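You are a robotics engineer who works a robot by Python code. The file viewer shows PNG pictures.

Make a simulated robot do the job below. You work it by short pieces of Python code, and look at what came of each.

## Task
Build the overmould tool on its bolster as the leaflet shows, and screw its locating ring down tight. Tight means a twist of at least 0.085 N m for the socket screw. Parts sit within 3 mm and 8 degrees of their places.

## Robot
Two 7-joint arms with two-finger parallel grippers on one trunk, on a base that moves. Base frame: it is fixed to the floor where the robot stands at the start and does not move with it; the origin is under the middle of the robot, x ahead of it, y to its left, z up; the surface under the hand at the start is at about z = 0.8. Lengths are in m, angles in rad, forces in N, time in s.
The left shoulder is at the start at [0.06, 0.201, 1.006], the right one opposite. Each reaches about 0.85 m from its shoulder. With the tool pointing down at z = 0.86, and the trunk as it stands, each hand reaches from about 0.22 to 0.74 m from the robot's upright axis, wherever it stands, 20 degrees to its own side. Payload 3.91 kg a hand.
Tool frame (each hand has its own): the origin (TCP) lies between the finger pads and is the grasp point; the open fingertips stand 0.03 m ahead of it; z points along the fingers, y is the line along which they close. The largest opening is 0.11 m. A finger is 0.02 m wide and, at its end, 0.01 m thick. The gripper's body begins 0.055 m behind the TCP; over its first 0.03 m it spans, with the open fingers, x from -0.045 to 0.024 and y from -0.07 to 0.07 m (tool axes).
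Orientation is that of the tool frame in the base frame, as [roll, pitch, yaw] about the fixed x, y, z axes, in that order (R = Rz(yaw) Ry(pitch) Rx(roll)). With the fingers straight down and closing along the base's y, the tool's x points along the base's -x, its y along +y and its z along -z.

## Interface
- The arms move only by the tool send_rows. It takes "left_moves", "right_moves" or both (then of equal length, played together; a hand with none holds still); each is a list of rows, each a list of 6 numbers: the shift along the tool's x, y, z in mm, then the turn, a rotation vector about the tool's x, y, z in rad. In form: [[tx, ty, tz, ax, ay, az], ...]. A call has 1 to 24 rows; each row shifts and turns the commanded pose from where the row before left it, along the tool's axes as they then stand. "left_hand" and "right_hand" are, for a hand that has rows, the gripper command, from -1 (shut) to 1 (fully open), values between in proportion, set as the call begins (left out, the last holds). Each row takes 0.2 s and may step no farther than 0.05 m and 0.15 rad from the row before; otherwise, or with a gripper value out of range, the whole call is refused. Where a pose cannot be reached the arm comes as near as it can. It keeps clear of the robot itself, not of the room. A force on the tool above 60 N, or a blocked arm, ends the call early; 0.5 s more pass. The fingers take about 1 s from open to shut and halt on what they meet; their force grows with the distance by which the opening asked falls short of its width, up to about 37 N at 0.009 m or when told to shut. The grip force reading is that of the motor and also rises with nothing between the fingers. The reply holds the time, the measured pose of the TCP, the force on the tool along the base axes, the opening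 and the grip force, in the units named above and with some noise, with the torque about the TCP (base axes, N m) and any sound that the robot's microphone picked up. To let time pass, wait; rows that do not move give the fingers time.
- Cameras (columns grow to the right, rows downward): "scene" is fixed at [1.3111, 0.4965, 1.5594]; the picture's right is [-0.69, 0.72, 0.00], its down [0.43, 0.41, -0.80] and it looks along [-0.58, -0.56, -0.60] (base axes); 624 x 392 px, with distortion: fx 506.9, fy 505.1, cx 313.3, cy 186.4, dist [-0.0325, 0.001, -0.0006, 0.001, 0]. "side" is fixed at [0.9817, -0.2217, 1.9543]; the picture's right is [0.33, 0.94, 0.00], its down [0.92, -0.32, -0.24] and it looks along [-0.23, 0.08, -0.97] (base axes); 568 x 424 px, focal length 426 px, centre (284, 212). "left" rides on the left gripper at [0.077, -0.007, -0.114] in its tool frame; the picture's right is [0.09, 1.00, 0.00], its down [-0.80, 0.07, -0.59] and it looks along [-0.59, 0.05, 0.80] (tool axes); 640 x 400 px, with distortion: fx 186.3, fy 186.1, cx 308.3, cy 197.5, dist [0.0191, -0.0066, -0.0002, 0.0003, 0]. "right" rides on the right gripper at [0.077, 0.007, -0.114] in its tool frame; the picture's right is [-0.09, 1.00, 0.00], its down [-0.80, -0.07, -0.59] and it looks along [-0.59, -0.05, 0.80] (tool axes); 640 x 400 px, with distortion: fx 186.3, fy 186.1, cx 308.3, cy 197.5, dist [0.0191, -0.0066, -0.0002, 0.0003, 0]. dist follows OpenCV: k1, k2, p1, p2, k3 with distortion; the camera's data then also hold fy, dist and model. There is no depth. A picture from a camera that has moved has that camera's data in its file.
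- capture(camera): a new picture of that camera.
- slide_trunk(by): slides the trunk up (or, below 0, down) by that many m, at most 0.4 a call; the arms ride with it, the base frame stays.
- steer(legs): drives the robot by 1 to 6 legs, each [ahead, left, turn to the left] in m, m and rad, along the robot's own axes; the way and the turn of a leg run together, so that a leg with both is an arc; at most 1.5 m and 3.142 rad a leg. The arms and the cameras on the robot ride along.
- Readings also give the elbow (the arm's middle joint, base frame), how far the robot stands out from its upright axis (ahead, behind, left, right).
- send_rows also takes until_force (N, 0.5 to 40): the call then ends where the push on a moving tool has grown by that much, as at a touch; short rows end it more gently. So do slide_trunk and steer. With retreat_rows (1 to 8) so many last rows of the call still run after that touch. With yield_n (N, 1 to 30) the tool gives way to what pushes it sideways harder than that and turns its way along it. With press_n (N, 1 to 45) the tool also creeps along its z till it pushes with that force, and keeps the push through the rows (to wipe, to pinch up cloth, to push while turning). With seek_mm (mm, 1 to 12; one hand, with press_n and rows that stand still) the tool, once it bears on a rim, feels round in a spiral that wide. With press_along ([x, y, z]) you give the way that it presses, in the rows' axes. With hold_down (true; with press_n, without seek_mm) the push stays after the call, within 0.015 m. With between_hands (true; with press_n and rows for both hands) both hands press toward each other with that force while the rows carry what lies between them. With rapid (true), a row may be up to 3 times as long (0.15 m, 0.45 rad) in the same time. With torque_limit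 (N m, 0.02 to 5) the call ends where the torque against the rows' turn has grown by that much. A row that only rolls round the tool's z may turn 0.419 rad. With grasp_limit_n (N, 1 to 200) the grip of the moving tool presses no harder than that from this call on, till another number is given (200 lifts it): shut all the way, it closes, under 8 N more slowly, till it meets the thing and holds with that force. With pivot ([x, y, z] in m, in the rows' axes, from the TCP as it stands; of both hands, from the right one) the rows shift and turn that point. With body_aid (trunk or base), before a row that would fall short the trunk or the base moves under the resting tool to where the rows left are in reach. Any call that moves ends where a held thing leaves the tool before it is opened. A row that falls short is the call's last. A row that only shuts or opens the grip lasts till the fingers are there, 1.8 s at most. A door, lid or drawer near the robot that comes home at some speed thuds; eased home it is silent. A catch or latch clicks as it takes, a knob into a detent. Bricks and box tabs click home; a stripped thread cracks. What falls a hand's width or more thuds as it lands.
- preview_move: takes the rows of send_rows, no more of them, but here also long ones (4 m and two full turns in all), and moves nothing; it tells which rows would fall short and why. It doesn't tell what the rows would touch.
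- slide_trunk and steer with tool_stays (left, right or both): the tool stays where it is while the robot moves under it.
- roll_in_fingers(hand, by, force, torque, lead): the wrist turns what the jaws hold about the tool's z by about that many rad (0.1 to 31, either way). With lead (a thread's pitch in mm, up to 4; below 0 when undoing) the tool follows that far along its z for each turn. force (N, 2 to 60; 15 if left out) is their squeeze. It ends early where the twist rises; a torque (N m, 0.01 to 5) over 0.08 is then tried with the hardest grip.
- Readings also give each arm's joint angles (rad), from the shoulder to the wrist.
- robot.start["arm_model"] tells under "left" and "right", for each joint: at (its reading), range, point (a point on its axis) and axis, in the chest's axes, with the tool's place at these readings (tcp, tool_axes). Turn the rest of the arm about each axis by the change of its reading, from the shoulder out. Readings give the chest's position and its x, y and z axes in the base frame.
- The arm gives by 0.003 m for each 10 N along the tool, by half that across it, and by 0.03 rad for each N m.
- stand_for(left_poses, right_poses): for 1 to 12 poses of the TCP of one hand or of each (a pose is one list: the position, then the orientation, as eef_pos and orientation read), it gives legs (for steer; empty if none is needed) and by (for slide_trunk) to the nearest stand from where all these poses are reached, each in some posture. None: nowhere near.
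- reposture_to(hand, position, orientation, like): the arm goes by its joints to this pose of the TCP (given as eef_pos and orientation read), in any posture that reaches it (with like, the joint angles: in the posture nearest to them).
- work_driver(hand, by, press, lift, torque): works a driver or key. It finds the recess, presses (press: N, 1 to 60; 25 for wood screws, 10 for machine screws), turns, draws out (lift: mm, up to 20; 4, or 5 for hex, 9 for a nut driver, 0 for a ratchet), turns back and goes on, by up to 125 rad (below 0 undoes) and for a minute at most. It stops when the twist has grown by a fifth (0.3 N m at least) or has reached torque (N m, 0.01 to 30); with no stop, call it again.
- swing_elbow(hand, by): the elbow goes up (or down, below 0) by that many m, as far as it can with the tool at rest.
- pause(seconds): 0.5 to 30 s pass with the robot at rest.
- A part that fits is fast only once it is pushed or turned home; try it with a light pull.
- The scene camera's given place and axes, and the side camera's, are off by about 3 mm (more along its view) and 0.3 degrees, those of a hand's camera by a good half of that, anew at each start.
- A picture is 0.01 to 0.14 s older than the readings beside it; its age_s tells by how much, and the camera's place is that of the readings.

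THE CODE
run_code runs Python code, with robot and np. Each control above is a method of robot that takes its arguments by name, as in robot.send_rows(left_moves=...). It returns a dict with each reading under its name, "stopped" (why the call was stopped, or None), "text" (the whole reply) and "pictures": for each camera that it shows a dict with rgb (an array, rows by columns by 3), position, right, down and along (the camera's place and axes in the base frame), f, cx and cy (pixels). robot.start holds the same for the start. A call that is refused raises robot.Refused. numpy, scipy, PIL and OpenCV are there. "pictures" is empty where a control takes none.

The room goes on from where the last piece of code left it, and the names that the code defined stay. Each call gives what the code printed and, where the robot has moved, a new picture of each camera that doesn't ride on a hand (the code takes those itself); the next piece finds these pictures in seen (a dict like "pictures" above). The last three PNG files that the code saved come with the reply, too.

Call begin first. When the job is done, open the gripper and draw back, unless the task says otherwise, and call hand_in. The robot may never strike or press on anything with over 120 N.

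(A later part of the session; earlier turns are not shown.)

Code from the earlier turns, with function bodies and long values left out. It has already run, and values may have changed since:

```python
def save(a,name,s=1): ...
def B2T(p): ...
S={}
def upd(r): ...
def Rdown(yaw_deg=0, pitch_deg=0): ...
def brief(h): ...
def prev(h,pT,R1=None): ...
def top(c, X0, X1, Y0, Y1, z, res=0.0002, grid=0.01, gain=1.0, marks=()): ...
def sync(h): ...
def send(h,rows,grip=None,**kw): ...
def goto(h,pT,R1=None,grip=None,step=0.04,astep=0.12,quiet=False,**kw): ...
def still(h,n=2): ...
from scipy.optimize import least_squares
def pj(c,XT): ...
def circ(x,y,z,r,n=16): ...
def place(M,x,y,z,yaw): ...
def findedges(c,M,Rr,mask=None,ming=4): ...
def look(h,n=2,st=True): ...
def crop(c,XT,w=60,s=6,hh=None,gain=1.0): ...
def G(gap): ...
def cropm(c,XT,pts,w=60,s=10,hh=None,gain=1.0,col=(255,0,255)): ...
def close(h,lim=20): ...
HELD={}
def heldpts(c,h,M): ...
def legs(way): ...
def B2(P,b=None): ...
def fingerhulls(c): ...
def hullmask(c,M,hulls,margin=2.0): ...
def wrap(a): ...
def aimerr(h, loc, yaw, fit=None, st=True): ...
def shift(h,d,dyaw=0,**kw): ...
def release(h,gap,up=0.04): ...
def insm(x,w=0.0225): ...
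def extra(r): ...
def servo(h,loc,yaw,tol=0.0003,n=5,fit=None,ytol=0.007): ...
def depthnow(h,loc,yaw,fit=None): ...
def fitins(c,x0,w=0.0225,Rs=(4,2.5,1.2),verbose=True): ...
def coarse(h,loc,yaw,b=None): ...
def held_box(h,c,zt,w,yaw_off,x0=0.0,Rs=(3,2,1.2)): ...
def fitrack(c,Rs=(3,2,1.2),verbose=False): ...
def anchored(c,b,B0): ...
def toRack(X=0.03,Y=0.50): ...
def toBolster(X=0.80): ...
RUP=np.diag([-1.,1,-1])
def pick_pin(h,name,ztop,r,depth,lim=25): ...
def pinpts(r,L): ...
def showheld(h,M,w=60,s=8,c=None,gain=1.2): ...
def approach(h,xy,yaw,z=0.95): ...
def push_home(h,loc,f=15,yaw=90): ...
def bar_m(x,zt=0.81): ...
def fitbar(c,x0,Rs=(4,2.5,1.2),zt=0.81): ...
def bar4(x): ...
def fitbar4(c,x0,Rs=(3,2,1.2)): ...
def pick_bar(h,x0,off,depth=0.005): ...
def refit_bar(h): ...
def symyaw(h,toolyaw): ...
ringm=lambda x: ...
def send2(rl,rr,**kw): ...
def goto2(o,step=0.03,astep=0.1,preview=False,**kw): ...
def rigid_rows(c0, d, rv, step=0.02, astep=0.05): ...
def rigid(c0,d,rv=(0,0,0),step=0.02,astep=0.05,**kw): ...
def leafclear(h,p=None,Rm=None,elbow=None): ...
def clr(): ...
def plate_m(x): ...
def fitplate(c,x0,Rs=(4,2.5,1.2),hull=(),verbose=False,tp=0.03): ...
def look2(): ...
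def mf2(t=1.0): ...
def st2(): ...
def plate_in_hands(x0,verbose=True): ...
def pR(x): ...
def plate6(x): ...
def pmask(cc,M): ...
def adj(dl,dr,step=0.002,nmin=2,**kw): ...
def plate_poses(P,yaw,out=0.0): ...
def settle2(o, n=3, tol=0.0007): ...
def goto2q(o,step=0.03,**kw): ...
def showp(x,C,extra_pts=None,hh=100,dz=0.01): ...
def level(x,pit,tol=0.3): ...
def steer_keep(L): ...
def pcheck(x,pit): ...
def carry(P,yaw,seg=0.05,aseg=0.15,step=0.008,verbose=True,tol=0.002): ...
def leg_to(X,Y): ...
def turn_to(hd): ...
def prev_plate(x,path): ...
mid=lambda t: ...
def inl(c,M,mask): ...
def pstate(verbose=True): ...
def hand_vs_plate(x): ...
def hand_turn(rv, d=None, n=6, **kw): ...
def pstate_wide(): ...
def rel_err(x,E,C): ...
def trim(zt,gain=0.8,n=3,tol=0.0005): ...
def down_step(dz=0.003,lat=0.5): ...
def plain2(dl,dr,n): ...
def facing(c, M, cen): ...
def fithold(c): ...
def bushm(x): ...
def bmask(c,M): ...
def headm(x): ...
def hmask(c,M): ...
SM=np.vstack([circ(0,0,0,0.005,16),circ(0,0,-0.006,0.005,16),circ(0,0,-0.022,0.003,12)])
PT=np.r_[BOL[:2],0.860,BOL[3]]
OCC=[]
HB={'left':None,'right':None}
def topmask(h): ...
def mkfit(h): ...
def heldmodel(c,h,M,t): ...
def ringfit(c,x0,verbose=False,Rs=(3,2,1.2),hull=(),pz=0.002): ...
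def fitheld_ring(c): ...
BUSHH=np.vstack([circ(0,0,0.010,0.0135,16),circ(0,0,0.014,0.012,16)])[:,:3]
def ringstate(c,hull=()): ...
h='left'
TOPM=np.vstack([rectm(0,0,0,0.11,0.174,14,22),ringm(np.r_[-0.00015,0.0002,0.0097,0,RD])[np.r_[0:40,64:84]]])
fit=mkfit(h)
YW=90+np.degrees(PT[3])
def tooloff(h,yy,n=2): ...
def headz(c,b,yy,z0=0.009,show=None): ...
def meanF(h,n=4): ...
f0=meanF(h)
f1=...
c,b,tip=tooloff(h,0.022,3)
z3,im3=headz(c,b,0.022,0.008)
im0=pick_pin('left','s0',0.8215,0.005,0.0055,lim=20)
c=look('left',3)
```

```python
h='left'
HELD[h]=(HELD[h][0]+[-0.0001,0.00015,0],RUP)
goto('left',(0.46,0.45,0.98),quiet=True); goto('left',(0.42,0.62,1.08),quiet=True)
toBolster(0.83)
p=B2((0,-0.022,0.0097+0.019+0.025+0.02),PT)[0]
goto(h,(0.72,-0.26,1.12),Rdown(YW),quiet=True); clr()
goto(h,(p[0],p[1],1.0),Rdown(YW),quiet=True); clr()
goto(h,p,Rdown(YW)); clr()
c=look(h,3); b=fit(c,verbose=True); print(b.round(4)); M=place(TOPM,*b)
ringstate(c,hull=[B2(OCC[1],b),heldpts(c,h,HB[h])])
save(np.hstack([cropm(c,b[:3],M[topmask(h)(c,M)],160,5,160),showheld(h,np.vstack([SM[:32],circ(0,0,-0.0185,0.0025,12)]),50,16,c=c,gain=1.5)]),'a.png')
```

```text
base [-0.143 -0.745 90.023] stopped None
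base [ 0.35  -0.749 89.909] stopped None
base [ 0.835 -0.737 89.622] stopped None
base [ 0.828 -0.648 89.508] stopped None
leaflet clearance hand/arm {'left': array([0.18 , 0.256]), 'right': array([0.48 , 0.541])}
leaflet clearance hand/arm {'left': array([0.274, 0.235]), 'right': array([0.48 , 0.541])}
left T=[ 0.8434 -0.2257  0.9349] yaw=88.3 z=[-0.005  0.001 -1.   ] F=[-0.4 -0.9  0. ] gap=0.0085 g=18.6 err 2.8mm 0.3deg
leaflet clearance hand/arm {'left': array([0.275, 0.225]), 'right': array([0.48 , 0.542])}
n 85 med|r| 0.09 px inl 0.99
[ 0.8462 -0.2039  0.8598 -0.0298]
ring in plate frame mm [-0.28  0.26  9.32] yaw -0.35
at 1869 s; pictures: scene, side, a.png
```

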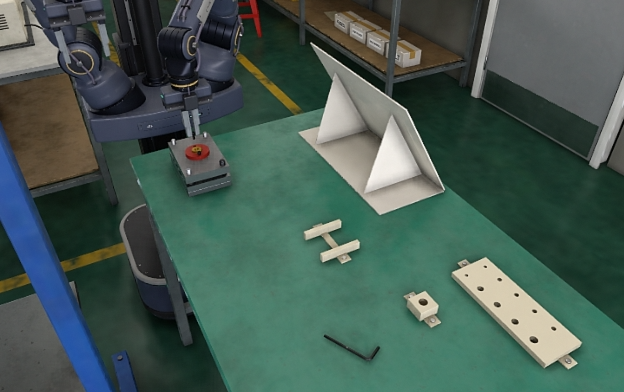

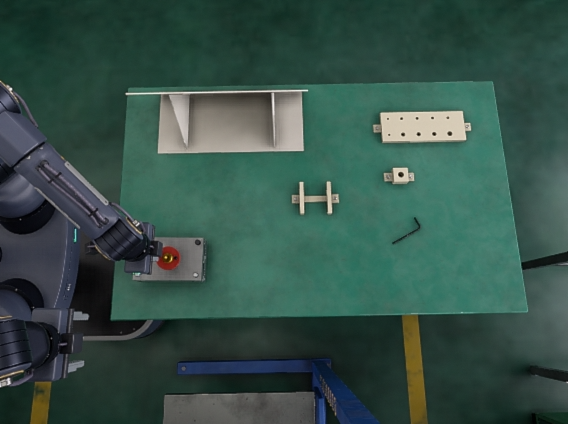

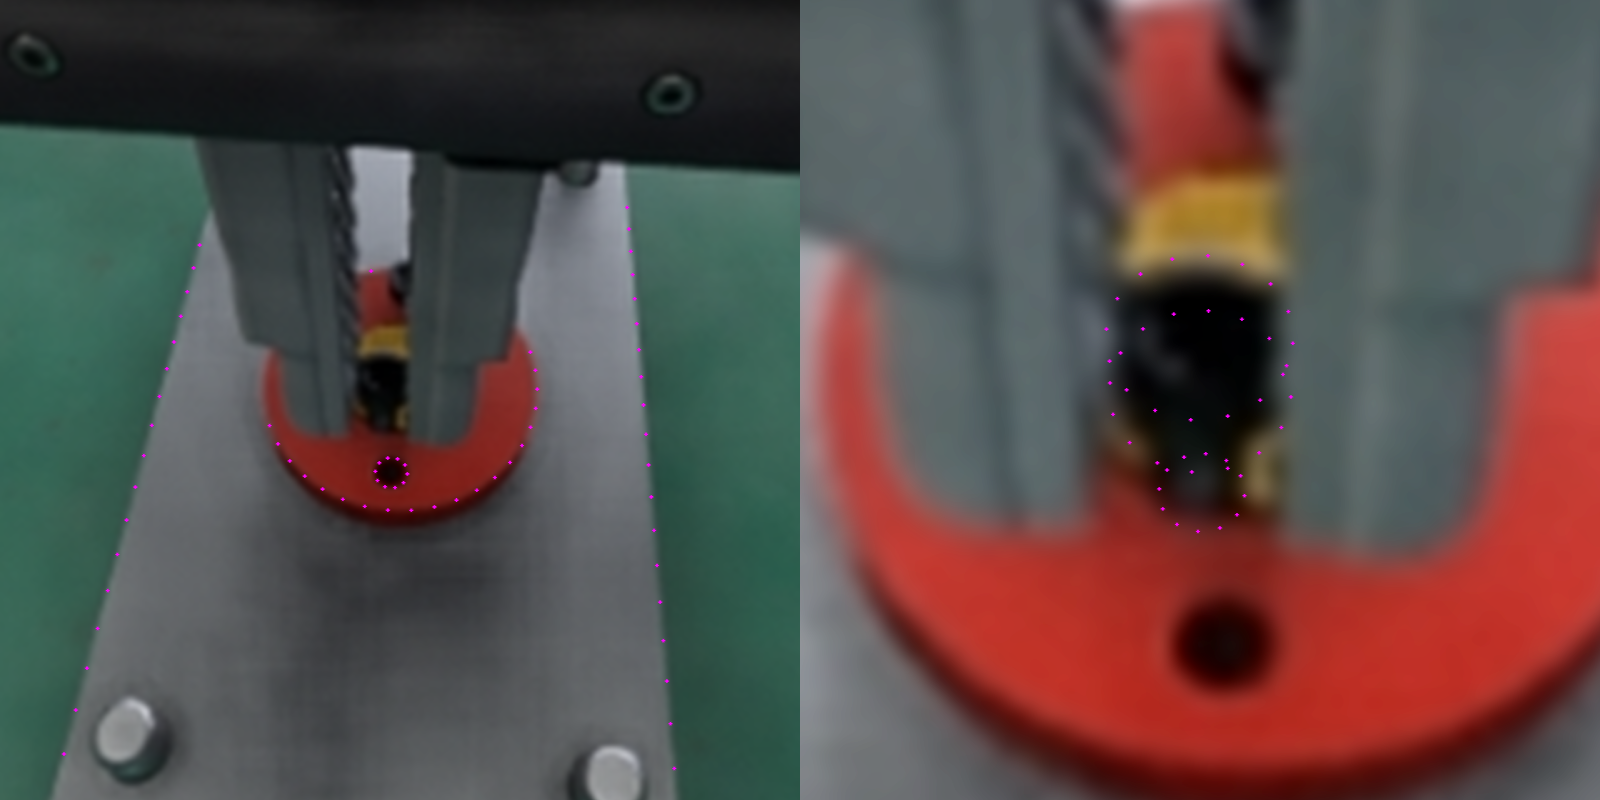

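```python
c_rack=None
shift(h,[0.0,-0.045,0.005]); c=look(h,4)
SM2=np.vstack([SM[:32],circ(0,0,-0.0185,0.0025,12)])
save(np.hstack([showheld(h,SM2,40,20,c=c,gain=1.5),crop(c,heldpts(c,h,SM2).mean(0),40,20,gain=2.5)]),'a.png'); print(brief(h))
```

```text
left T=[ 0.847  -0.2715  0.9386] yaw=88.3 z=[-0.004  0.002 -1.   ] F=[ 0.5 -0.6 -0.8] gap=0.0085 g=18.9
at 1870 s; pictures: scene, side, a.png
```

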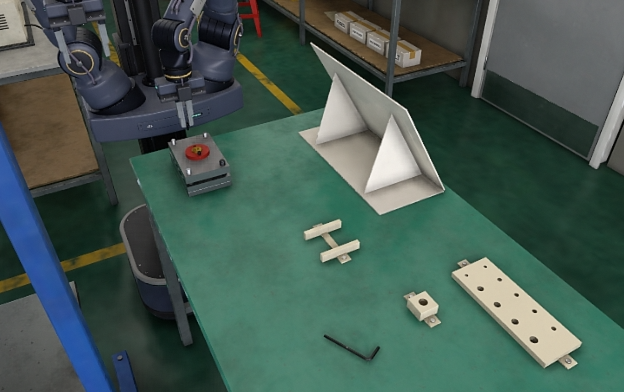

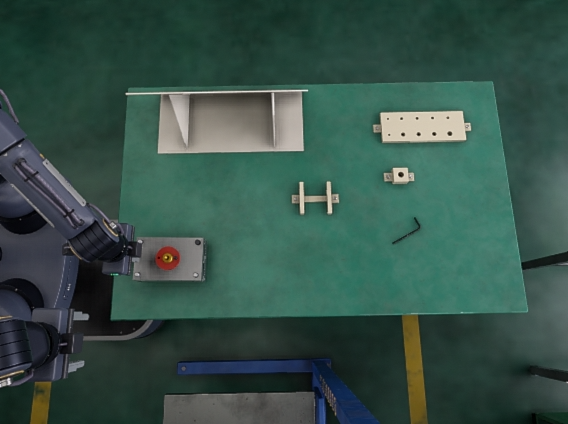

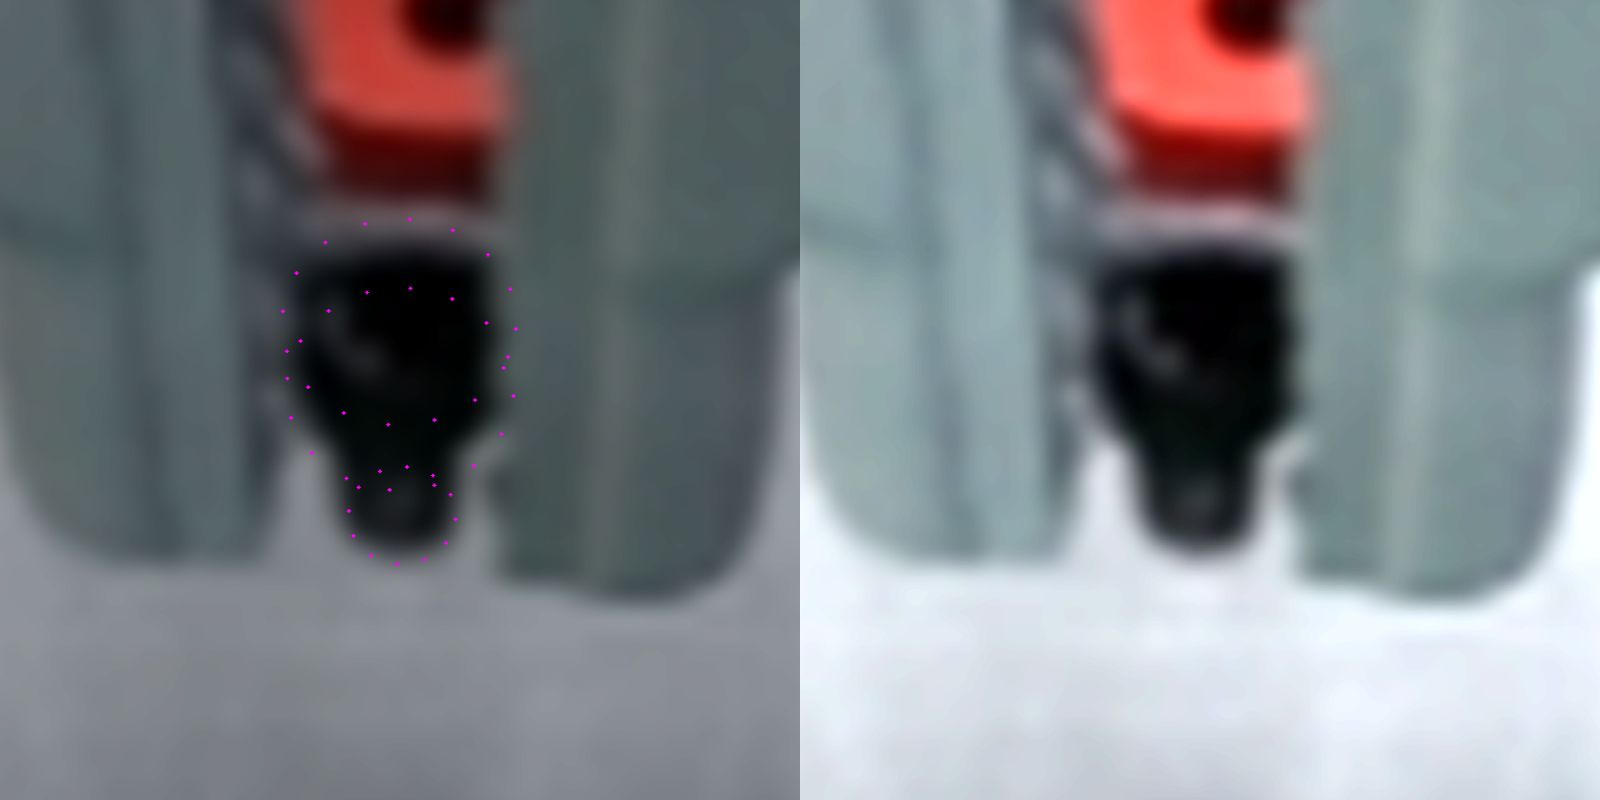

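```python
HELD[h]=(HELD[h][0]+[-0.0002,0,0],RUP)
shift(h,[0.0,0.045,-0.005])
loc=np.array([-0.0002,-0.0219,0.0097+0.019])
e,ey,c,bb=aimerr(h,loc+[0,0,0.003],None,fit); print((e*1000).round(1)); assert np.abs(e[:2]).max()<0.004
shift(h,e*[0.8,0.8,1],step=0.008)
servo(h,loc+[0,0,0.0015],None,fit=fit,tol=0.0004,n=5)
c0=look(h,3)
r=shift(h,[0,0,-0.0135],step=0.001,until_force=2.5)
d,c=depthnow(h,loc,None,fit)
save(np.hstack([crop(k,B2(loc-[0,0,0.015],PT)[0],50,14,gain=1.5) for k in(c0,c)]),'a.png')
```

```text
[  0.5   1.3 -16.8]
  err mm [ 0.09 -0.21 -2.06] yaw 0.0
  err mm [-1.13  0.24  0.15] yaw 0.0
  err mm [-1.13  0.26  0.17] yaw 0.0
  err mm [-0.33 -0.24 -0.24] yaw 0.0
STOPPED: stopped in row 13 (left hand): the force on the tool changed by as much as was asked; the commanded pose now lies on the row's line, as far along as the tool got
  sunk 9.1 mm, side [-0.15 -0.09] yaw 0.00 F [-0.4 -1.  -0.1]
at 1879 s; pictures: scene, side, a.png
```

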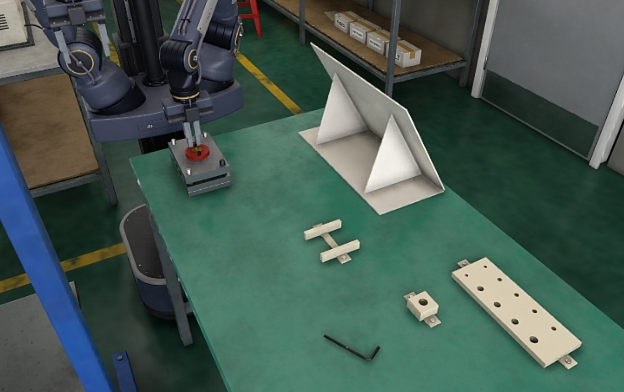

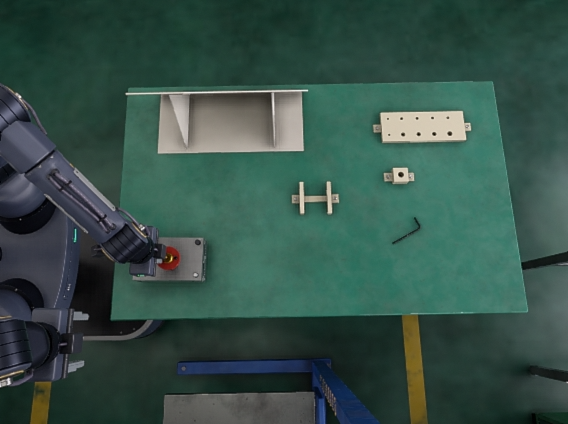

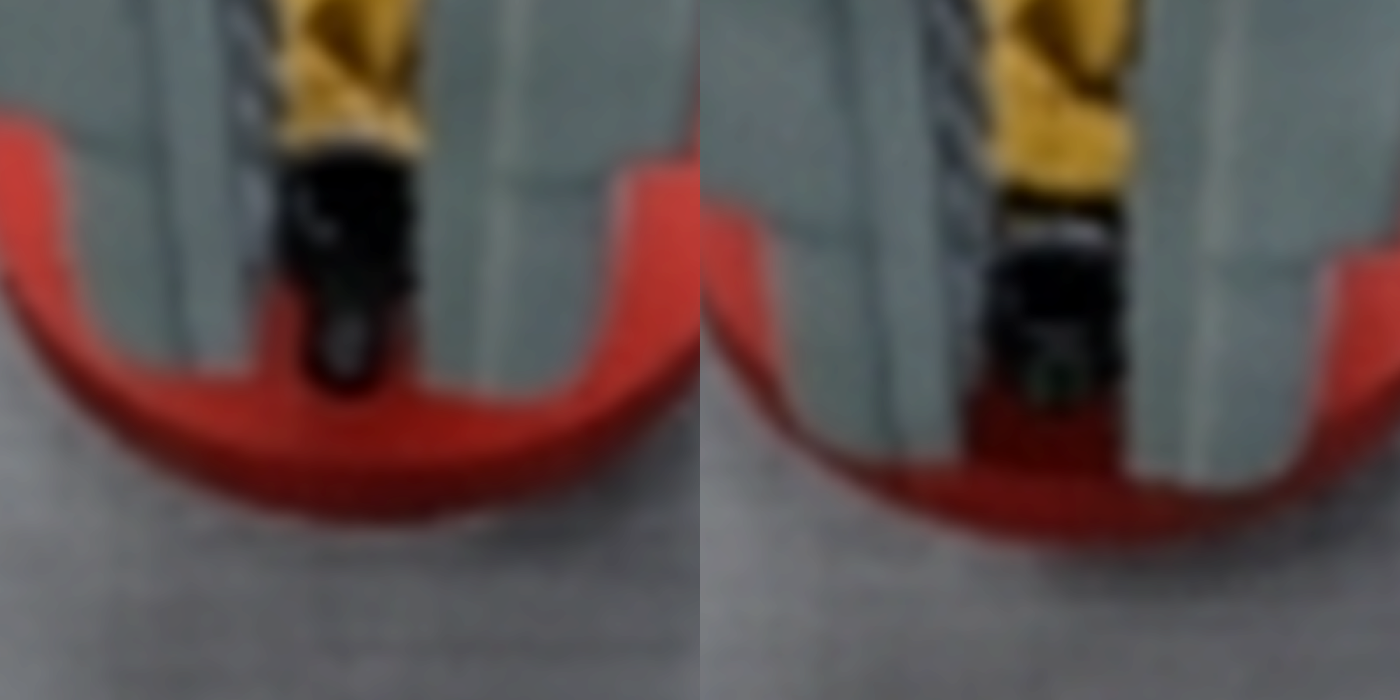

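```python
r=send(h,[[0]*6]*2,G(0.017)); HELD[h]=None; still(h,1)
OCC[:]=[BUSHH]+[np.vstack([circ(0,s*0.022,0.0097,0.0056,12),circ(0,s*0.022,0.0195,0.0056,12)])[:,:3] for s in(1,-1)]
c,b,tip=tooloff(h,-0.022)
d=B2([0,-0.022,0.0097+0.0058],b)[0]-B2(tip,b)[0]
shift(h,d,step=0.001); still(h,1)
c,b,tip=tooloff(h,-0.022,3); z0,im0=headz(c,b,-0.022)
assert tip[2]-0.0097>0.005 and z0>0.008
r=upd(robot.roll_in_fingers(hand=h,by=7.0,force=10,torque=0.05,lead=1.0)); sync(h); print(r['text'].split('stops so far')[1]); print(brief(h))
c,b,tip=tooloff(h,-0.022,3); z1,im1=headz(c,b,-0.022,0.008)
save(np.hstack([im0,im1]),'a.png')
```

```text
fingertips rel. hole (mm): xy [ 0.15 -0.11] z over ring 5.30
fingertips rel. hole (mm): xy [ 0.14 -0.1 ] z over ring 5.27
head top over ring 9.65 mm, off [-0.11 -0.  ]
: 1
fingers rolled: 6.999
strokes: 3
left T=[ 0.8472 -0.2254  0.906 ] yaw=-133.0 z=[-0.004  0.001 -1.   ] F=[-0.  -1.2  0.4] gap=0.0166 g=0.1
fingertips rel. hole (mm): xy [0.32 0.96] z over ring 4.95
head top over ring 8.74 mm, off [-0.2  0. ]
at 1900 s; pictures: scene, side, a.png
```

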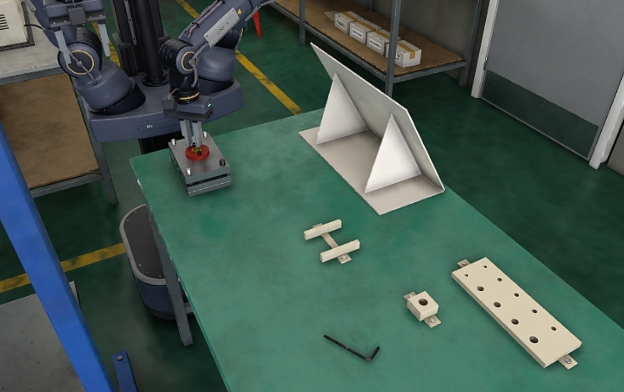

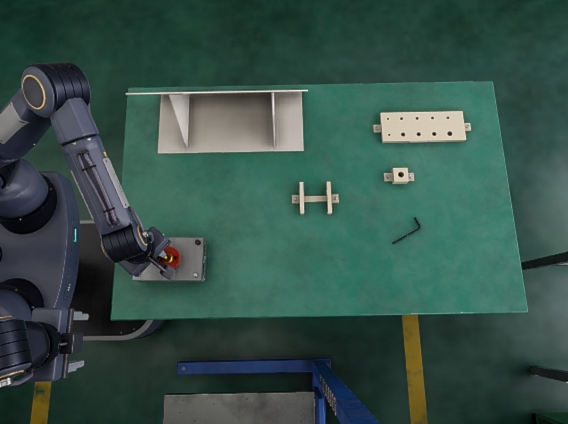

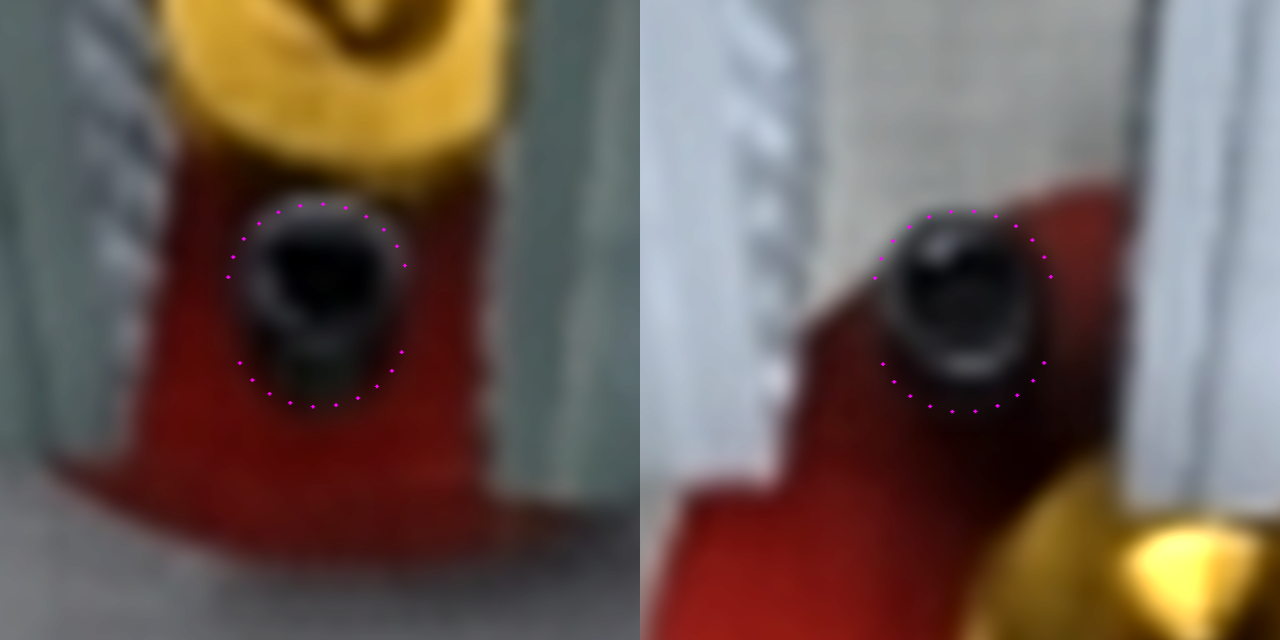

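```python
shift(h,[0,0,0.008],step=0.004)
shift(h,[0,0,0],np.radians(110.7)); shift(h,[0,0,0],np.radians(110.7)); print(brief(h),np.round(S['left_joint angles'],2)); clr()
c,b,tip=tooloff(h,-0.022,3); z2,im2=headz(c,b,-0.022,0.008)
d=B2([0,-0.022,0.0097+0.0048],b)[0]-B2(tip,b)[0]
shift(h,d,step=0.003); still(h,1)
c,b,tip=tooloff(h,-0.022)
close(h,15)
f0=meanF(h); print('F0',f0.round(2))
for i in range(6):
    r=shift(h,[0,0,0.0007],step=0.0005); f1=meanF(h,3); print('F1',f1.round(2),S[h+'_finger_gap'])
    if f1[2]<-2: break
c,b,tip=tooloff(h,-0.022,3); z3,im3=headz(c,b,-0.022,0.008)
save(np.hstack([im2,im3]),'a.png')
```

```text
left T=[ 0.8474 -0.2235  0.9121] yaw=88.4 z=[ 0.005 -0.    -1.   ] F=[ 0.8 -0.5 -0.2] gap=0.0166 g=0.2 [-0.67  0.74 -0.15  1.7  -0.25  0.9   0.71]
leaflet clearance hand/arm {'left': array([0.28 , 0.235]), 'right': array([0.48 , 0.541])}
fingertips rel. hole (mm): xy [1.5  1.28] z over ring 13.18
head top over ring 9.50 mm, off [ 0.05 -0.  ]
fingertips rel. hole (mm): xy [-0.08 -0.99] z over ring 3.95
closed left T=[ 0.8452 -0.2267  0.9041] yaw=88.3 z=[ 0.006  0.003 -1.   ] F=[-0.6  1.   0.6] gap=0.0088 g=20.7
F0 [-0.3  -0.04  0.25]
F1 [ 2.25 -1.19 -0.11] 0.0088
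F1 [ 2.86 -1.16 -2.19] 0.0088
fingertips rel. hole (mm): xy [ 0.11 -0.94] z over ring 3.28
head top over ring 9.47 mm, off [-0.12 -0.  ]
at 1915 s; pictures: scene, side, a.png
```

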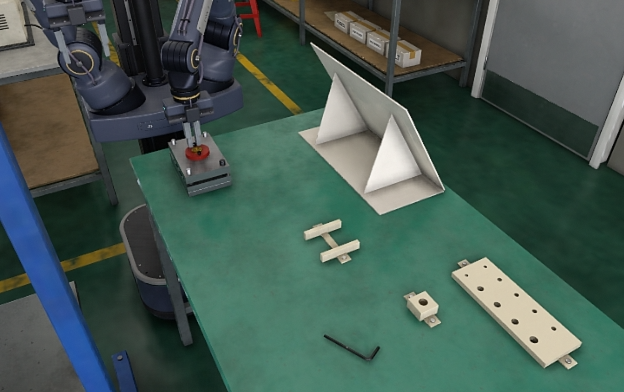

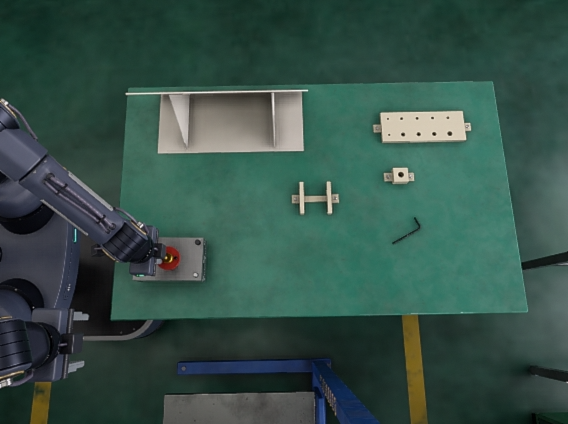

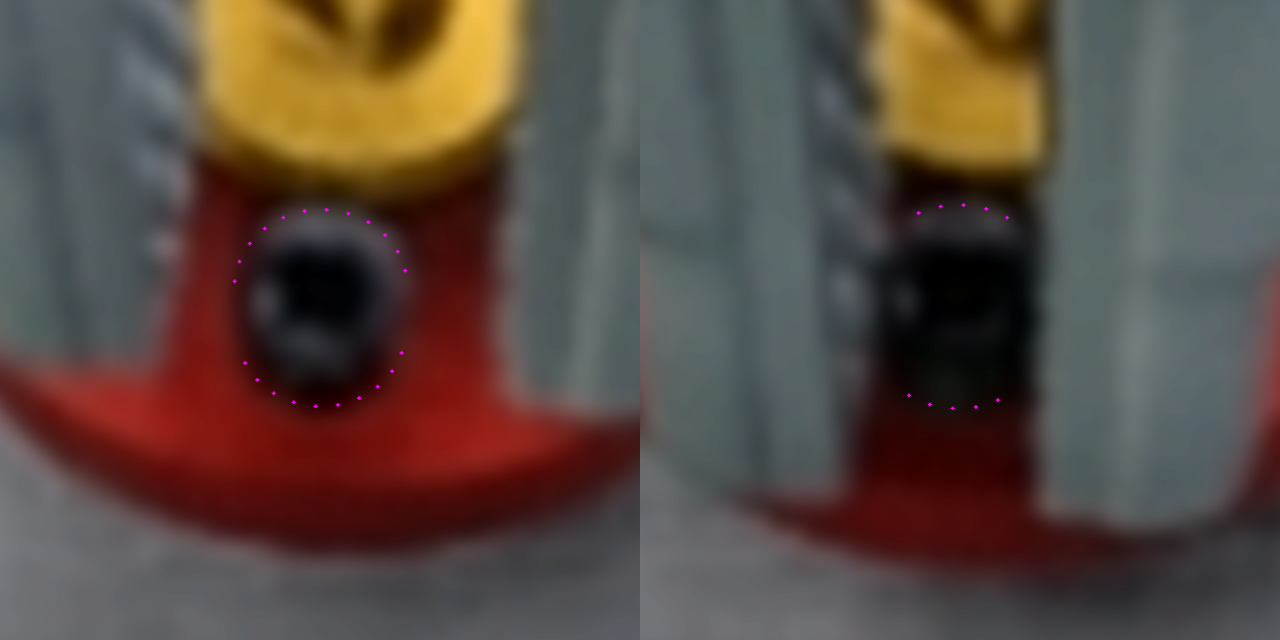

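```python
shift(h,[0.0005,-0.0002,0]); f1=meanF(h,3); print('F',f1.round(2))
for i in range(3):
    r=shift(h,[0,0,0.0005],step=0.0005); f1=meanF(h,3); print('F1',f1.round(2),S[h+'_finger_gap'])
    if f1[2]<-3.5: break
c,b,tip=tooloff(h,-0.022,3); z3,im3=headz(c,b,-0.022,0.008)
save(im3,'a.png')
```

```text
F [ 2.76 -0.91 -1.91]
F1 [ 2.37 -1.26 -2.04] 0.0088
F1 [ 0.63 -0.1  -5.51] 0.0088
fingertips rel. hole (mm): xy [ 0.16 -0.95] z over ring 3.68
head top over ring 9.48 mm, off [-0.15 -0.  ]
at 1919 s; pictures: scene, side, a.png
```

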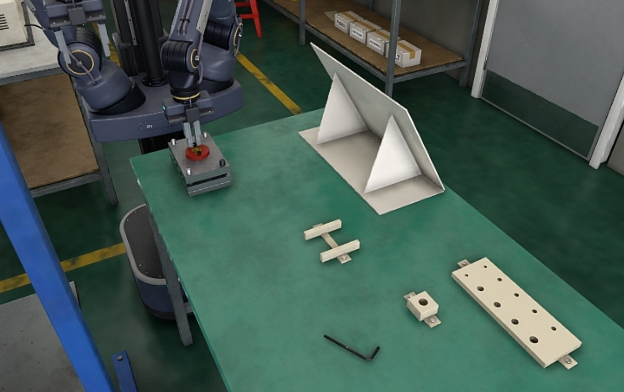

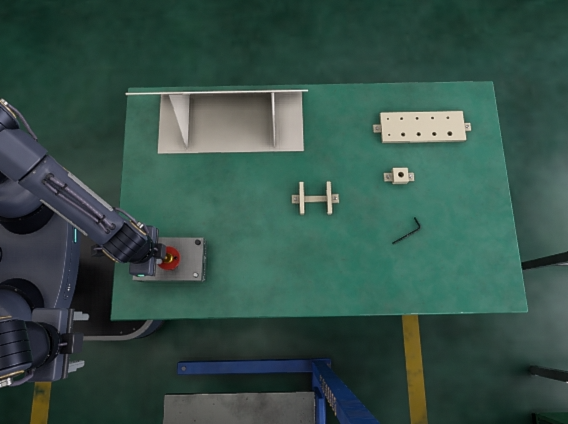

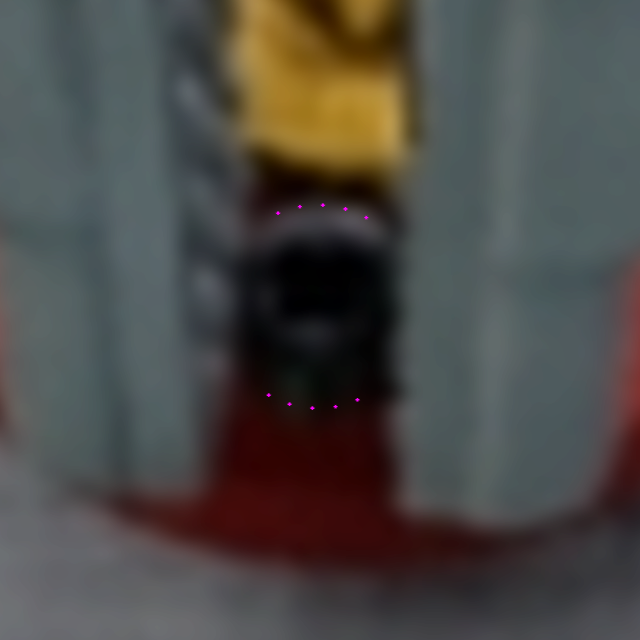

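```python
shift(h,[0,0,-0.0012],step=0.0006)
release(h,0.02,0.05)
goto(h,(0.847,-0.22,1.02),quiet=True); goto(h,(0.74,-0.27,1.13),Rdown(90),quiet=True); clr()
toRack(0.03,0.43); clr()
legs([(0.15,0.43,0)]); clr()
print(brief('left'),brief('right'))
for yw in (0,-62,118):
    print(yw); prev('left',(0.79,0.43,0.90),Rdown(yw))
```

```text
left T=[ 0.8459 -0.2204  1.0251] yaw=88.2 z=[ 0.004  0.001 -1.   ] F=[0.2 0.2 0.4] gap=0.0198 g=0.1 err 5.2mm 0.0deg
leaflet clearance hand/arm {'left': array([0.2  , 0.269]), 'right': array([0.481, 0.542])}
base [-0.148 -0.73  -0.733] stopped None
base [-0.151  0.417  0.241] stopped None
base [0.035 0.431 0.069] stopped None
leaflet clearance hand/arm {'left': array([0.429, 0.5  ]), 'right': array([0.115, 0.246])}
base [ 0.13   0.432 -0.045] stopped stopped in leg 1: the robot was blocked (the scanner: something stands in the base's way); the commanded pose is now the measured one
Traceback (most recent call last):
  File "code147", line 5, in <module>
    legs([(0.15,0.43,0)]); clr()
    ~~~~^^^^^^^^^^^^^^^^^
  File "code30", line 18, in legs
    if r['stopped']: raise RuntimeError(r['text'])
                     ^^^^^^^^^^^^^^^^^^^^^^^^^^^^^
RuntimeError: t: 1951.3
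left_eef_pos: [0.6599, 0.4503, 1.1497]
left_orientation: [-3.14, 0.002, 2.827]
left_force: [0.3, 0.3, 0.0]
left_ft_torque: [-0.02, 0.0, -0.03]
left_finger_gap: 0.0198
left_grasp_force: 0.1
left_joint angles: [-0.583, 0.019, -0.229, 1.651, -0.323, 1.593, 0.363]
left_elbow: [0.4161, 0.6461, 1.3469]
right_eef_pos: [0.5354, 0.069, 1.1497]
right_orientation: [3.137, 0.002, 2.828]
right_force: [0.3, -0.1, 0.1]
right_ft_torque: [-0.02, -0.04, -0.02]
right_finger_gap: 0.0722
right_grasp_force: 0.1
right_joint angles: [-1.393, 0.037, -1.052, 1.651, -0.295, 1.588, 0.353]
right_elbow: [0.2255, 0.0598, 1.3505]
trunk travel left (down, up): [-0.472, 0.118]
robot x, y, heading: [0.2573, 0.3706, -0.316]
stands out: [0.407, 0.287, 0.386, 0.377]
chest position: [0.2594, 0.3683, 1.0267]
chest axes: [[0.9515, -0.3078, -0.001], [0.3078, 0.9515, 0.0], [0.001, -0.0003, 1.0]]
stops so far: 2
stopped in leg 1: the robot was blocked (the scanner: something stands in the base's way); the commanded pose is now the measured one
at 1951 s; pictures: scene, side
```

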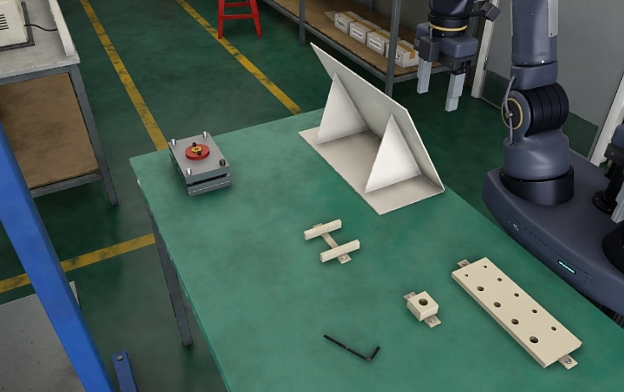

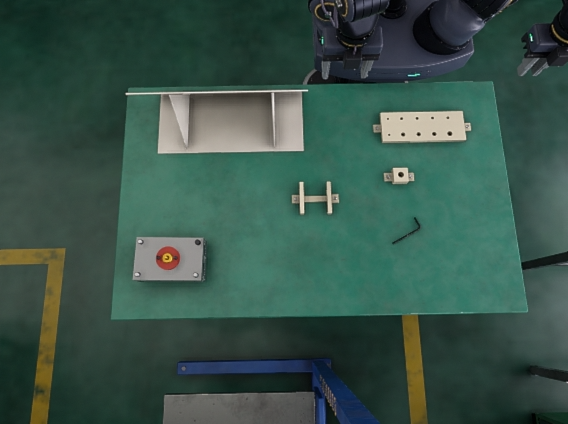

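```python
clr()
for hh in('left','right'):
  for yw in (0,-62,118):
    print(hh,yw,end=' '); prev(hh,(0.79,0.43,0.86),Rdown(yw))
for j in robot.start['arm_model']['left']['joints'] if 'joints' in robot.start['arm_model']['left'] else []: print(j)
print(robot.start['arm_model']['left'] if 'joints' not in robot.start['arm_model']['left'] else '')
```

```text
leaflet clearance hand/arm {'left': array([0.426, 0.473]), 'right': array([0.06 , 0.196])}
left 0 every row is in reach
left -62 every row is in reach
left 118 every row is in reach
right 0 every row is in reach
right -62 every row is in reach
right 118 every row is in reach
{'at': [-0.45379, 0.30177, -0.06772, 1.60326, -0.30857, 1.38125, 0.4674], 'range': [[-2.25147, 2.25147], [-1.46608, 2.05949], [-2.56563, 2.56563], [0.03491, 2.6529], [-2.86234, 2.86234], [-2.00713, 2.00713], [-3.00197, 3.00197]], 'point': [[0.0587, 0.1464, -0.1509], [0.0585, 0.2016, 0.0003], [0.0855, 0.2224, 0.0958], [0.1484, 0.2709, 0.3187], [0.2359, 0.2267, 0.3001], [0.422, 0.1326, 0.2608], [0.4222, 0.1326, 0.1908]], 'axis': [[-0.0014, 0.3431, 0.9393], [0.4389, 0.8442, -0.3077], [-0.2658, -0.2051, -0.942], [0.3798, 0.8758, -0.2979], [-0.877, 0.4433, 0.1855], [0.4513, 0.8924, 0.0005], [-0.0029, 0.0009, 1.0]], 'slides': [False, False, False, False, False, False, False], 'tcp': [0.4226, 0.1324, 0.0558], 'tool_axes': [[-1.0, 0.0008, -0.0029], [0.0008, 1.0, -0.0009], [0.0029, -0.0009, -1.0]]}
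at 1951 s; pictures: scene, side
```

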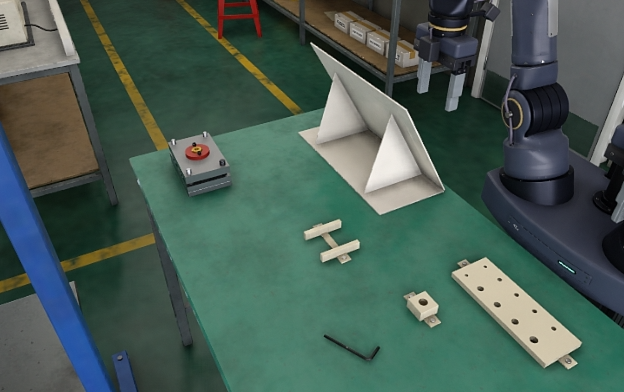

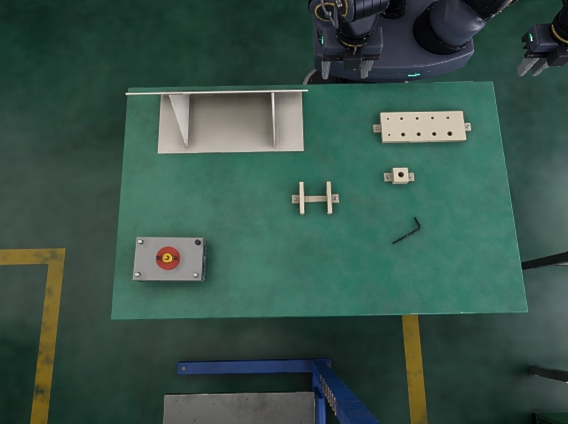

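```python
h='left'
goto(h,(0.70,0.50,1.0),Rdown(0),grip=G(0.10),quiet=True)
goto(h,(0.80,0.43,0.885),Rdown(0)); vk0=look(h,4)
goto(h,(0.77,0.45,0.875),Rdown(60),quiet=True)
goto(h,(0.775,0.455,0.875),Rdown(118)); vk1=look(h,4); print(np.round(S['left_joint angles'],2))
save(np.hstack([top(k,0.72,0.83,0.375,0.49,0.8025,0.00014,gain=1.6) for k in(vk0,vk1)]),'a.png')
```

```text
left T=[0.8036 0.43   0.8832] yaw=0.2 z=[-0.008 -0.003 -1.   ] F=[0.3 0.6 0.1] gap=0.0998 g=0.0 err 4.0mm 0.5deg
left T=[0.7756 0.4558 0.8719] yaw=117.9 z=[-0.004  0.001 -1.   ] F=[ 0.5 -0.3  0. ] gap=0.0998 g=0.1 err 3.3mm 0.2deg
[-0.45  1.3  -0.47  0.69  0.12  1.3   2.31]
at 1961 s; pictures: scene, side, a.png
```

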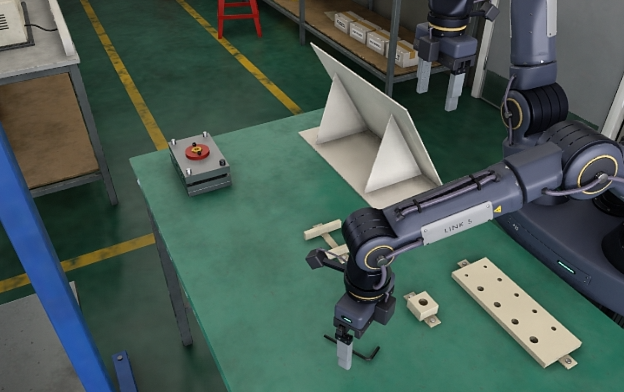

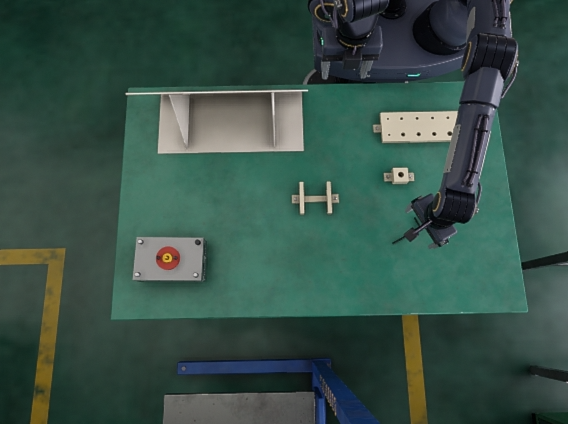

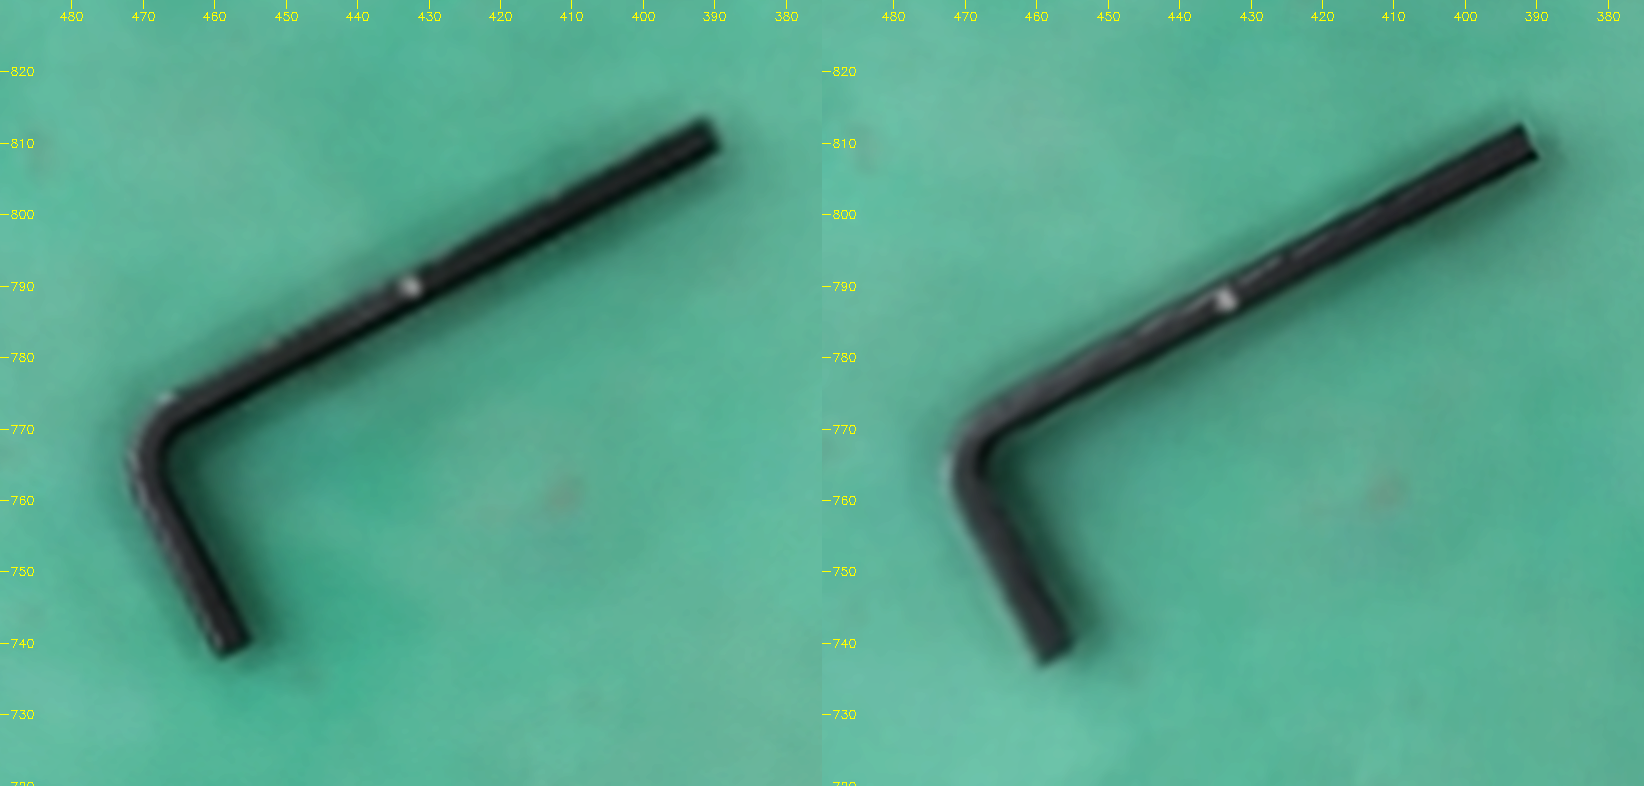

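```python
KD=np.array([0.0915,0.0328,0.007,0.0026])  # long, short, bend radius, half width
def keyline(D=None):
    L,Sh,rb,r=KD if D is None else D
    P=[];T=[]
    for z in np.linspace(-0.002,-(L-rb),30): P.append([0,0,z]);T.append([0,0,-1])
    for a in np.linspace(0.2,np.pi/2-0.2,4): P.append([-rb+rb*np.cos(a),0,-(L-rb)-rb*np.sin(a)]);T.append([-np.sin(a),0,-np.cos(a)])
    for x in np.linspace(-rb,-(Sh-0.002),10): P.append([x,0,-L]);T.append([-1,0,0])
    return np.array(P,float),np.array(T,float)
def keym(c,p,Rk,D=None):
    L,Sh,rb,r=KD if D is None else D
    P,T=keyline(D); P=P@Rk.T+p; T=T@Rk.T; cp=B2T(c['position'])
    n=np.cross(T,P-cp); n/=np.linalg.norm(n,axis=1)[:,None]
    M=[np.c_[P+r*n,T],np.c_[P-r*n,T]]
    for e,t in((p,Rk[:,2]),(p+Rk@[-Sh,0,-L],-Rk[:,0])):
        n=np.cross(t,e-cp); n/=np.linalg.norm(n); m=np.cross(n,t); v=(e-cp)/np.linalg.norm(e-cp)
        tp=t-v*(v@t); m=m*np.sign(m@tp)
        for s in(-0.4,0,0.4): M.append(np.r_[e+r*s*n+r*0.9*m*np.sqrt(1-s*s),n][None])
    return np.vstack(M)
def kfit(views,pose,x0,prior,maskf=None,Rs=(3,2,1.2),verbose=True):
    # pose(x,i) -> (p,Rk,D) for view i
    x=np.array(x0,float)
    for Rr in Rs:
        E=[]
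        for i,c in enumerate(views):
            M=keym(c,*pose(x,i)); E.append(findedges(c,M,Rr,maskf(c,M) if maskf else hullmask(c,M,fingerhulls(c),1.0),4))
        def res(x):
            o=[((pj(c,keym(c,*pose(x,i))[ok,:3])-q[ok])*n[ok]).sum(1) for i,(c,(q,n,ok)) in enumerate(zip(views,E))]
            o.append((x-np.array(x0))/np.array(prior)*0.3); return np.concatenate(o)
        x=least_squares(res,x,loss='cauchy',f_scale=max(0.3,Rr/4),x_scale=1e-3).x
    r=res(x)
    if verbose: print('n',[int(e[2].sum()) for e in E],'med|r| %.2f'%np.median(np.abs(r)),'inl %.2f'%np.mean(np.abs(r)<0.6))
    return x
def Rbench(a):
    u=np.array([np.cos(a),np.sin(a),0]); y=np.array([0,0,1.]); return np.c_[np.cross(y,u),y,u]
for c in(vk0,vk1):
    x=kfit([c],lambda x,i:(np.r_[x[:2],0.8025],Rbench(x[2]),x[3:]),np.r_[0.811,0.3905,np.radians(-62.3),KD],[0.003,0.003,0.05,0.003,0.003,0.003,0.001]); print(x.round(4),np.degrees(x[2]))
    print(Rbench(x[2]).round(2).T)
save(cropm(vk1,(0.78,0.44,0.8025),keym(vk1,np.r_[x[:2],0.8025],Rbench(x[2]),x[3:]),130,8,130,gain=1.6),'a.png')
```

```text
n [86] med|r| 0.06 inl 0.96
[ 0.8111  0.3906 -1.0879  0.092   0.033   0.0091  0.0026] -62.332604403502174
[[ 0.89  0.46 -0.  ]
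 [ 0.    0.    1.  ]
 [ 0.46 -0.89  0.  ]]
n [88] med|r| 0.12 inl 0.99
[ 0.8104  0.3911 -1.0908  0.0916  0.0333  0.0028  0.0028] -62.49627050535088
[[ 0.89  0.46 -0.  ]
 [ 0.    0.    1.  ]
 [ 0.46 -0.89  0.  ]]
at 1961 s; pictures: a.png
```

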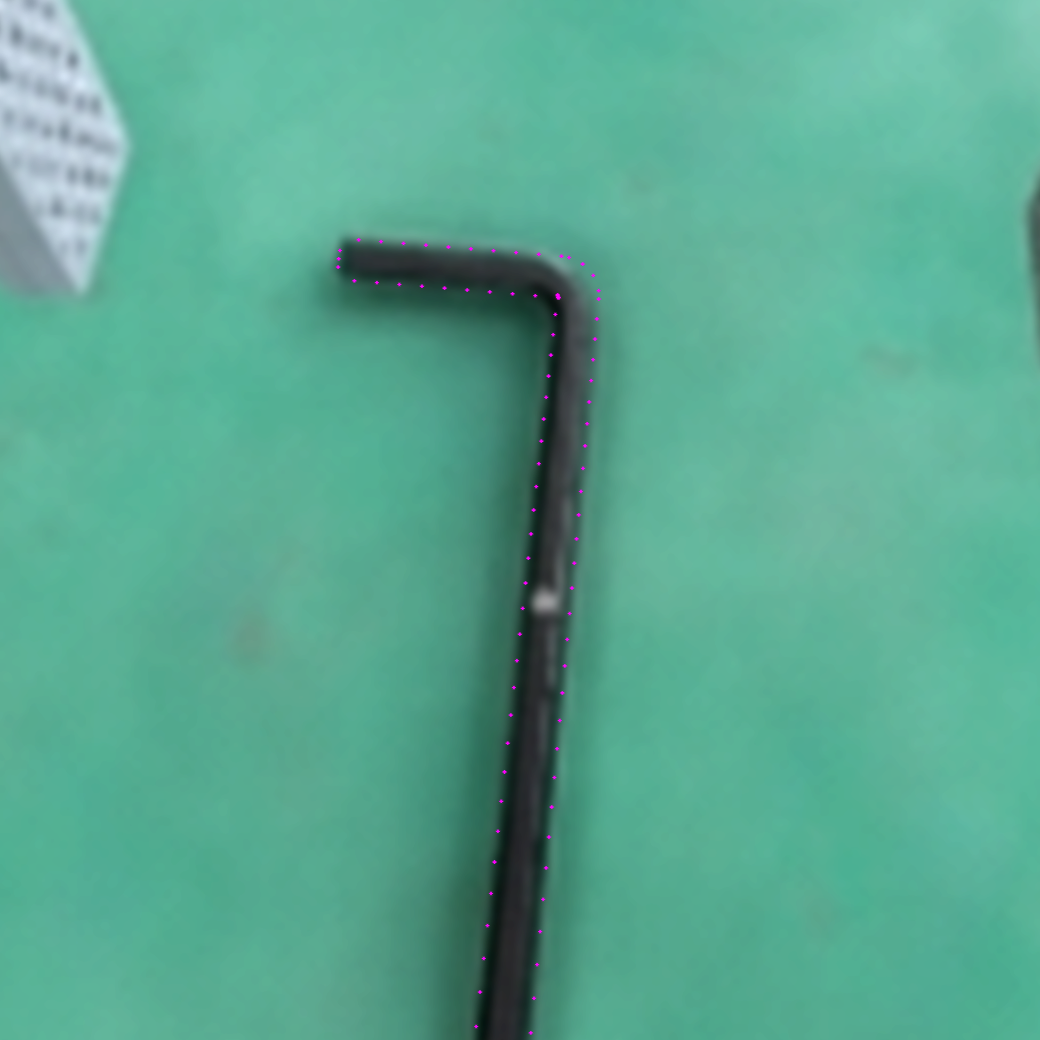

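```python
KD=np.array([0.0918,0.0331,0.007,0.0027])
KHOME=np.array([0.8108,0.3908,np.radians(-62.4)])
def keybench(c,x0=None,verbose=False):
    x0=KHOME if x0 is None else x0
    x=kfit([c],lambda x,i:(np.r_[x[:2],0.8025],Rbench(x[2]),KD),x0,[0.004,0.004,0.05],verbose=verbose); assert np.abs(x-x0)[:2].max()<0.008; return x
SG=0.024
u=Rbench(KHOME[2])[:,2]; pg=np.r_[KHOME[:2],0]-SG*u
goto(h,(pg[0],pg[1],0.865),Rdown(117.6),grip=G(0.028)); goto(h,(pg[0],pg[1],0.843),step=0.01,quiet=True)
for i in range(4):
    c=look(h); x=keybench(c,verbose=True); u=Rbench(x[2])[:,2]; e=(np.r_[x[:2],0]-SG*u-B2T(c['tp'])); e[2]=0
    xt=B2T(c['tR'][:,0]); ey=wrap(x[2]-np.arctan2(xt[1],xt[0])); print((e*1000).round(2),np.degrees(ey).round(2))
    if np.abs(e).max()<0.0007 and abs(ey)<0.008: break
    shift(h,e*0.85,ey*0.9)
r=shift(h,[0,0,-0.018],step=0.001,until_force=2.5); print(brief(h)); f=meanF(h,3); print(f)
c=look(h,3); save(crop(c,pg+[0,0,0.8025],130,8,130,gain=1.6),'a.png')
```

```text
left T=[0.8024 0.4131 0.8633] yaw=117.9 z=[ 0.002  0.001 -1.   ] F=[0.  0.6 0.7] gap=0.0841 g=0.0 err 3.3mm 0.3deg
n [57] med|r| 0.20 inl 0.87
[-2.84 -0.09  0.  ] 0.03
n [54] med|r| 0.25 inl 0.75
[ 0.08 -0.95  0.  ] -0.9
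n [52] med|r| 0.25 inl 0.82
[-0.01  0.44  0.  ] 0.25
STOPPED: stopped in row 16 (left hand): the force on the tool changed by as much as was asked; the commanded pose now lies on the row's line, as far along as the tool got
left T=[0.7997 0.4119 0.8292] yaw=116.9 z=[ 0.     0.006 -1.   ] F=[-0.6 -0.1 -0.2] gap=0.0277 g=0.1
[-0.3166 -0.0612  0.16  ]
at 1971 s; pictures: scene, side, a.png
```

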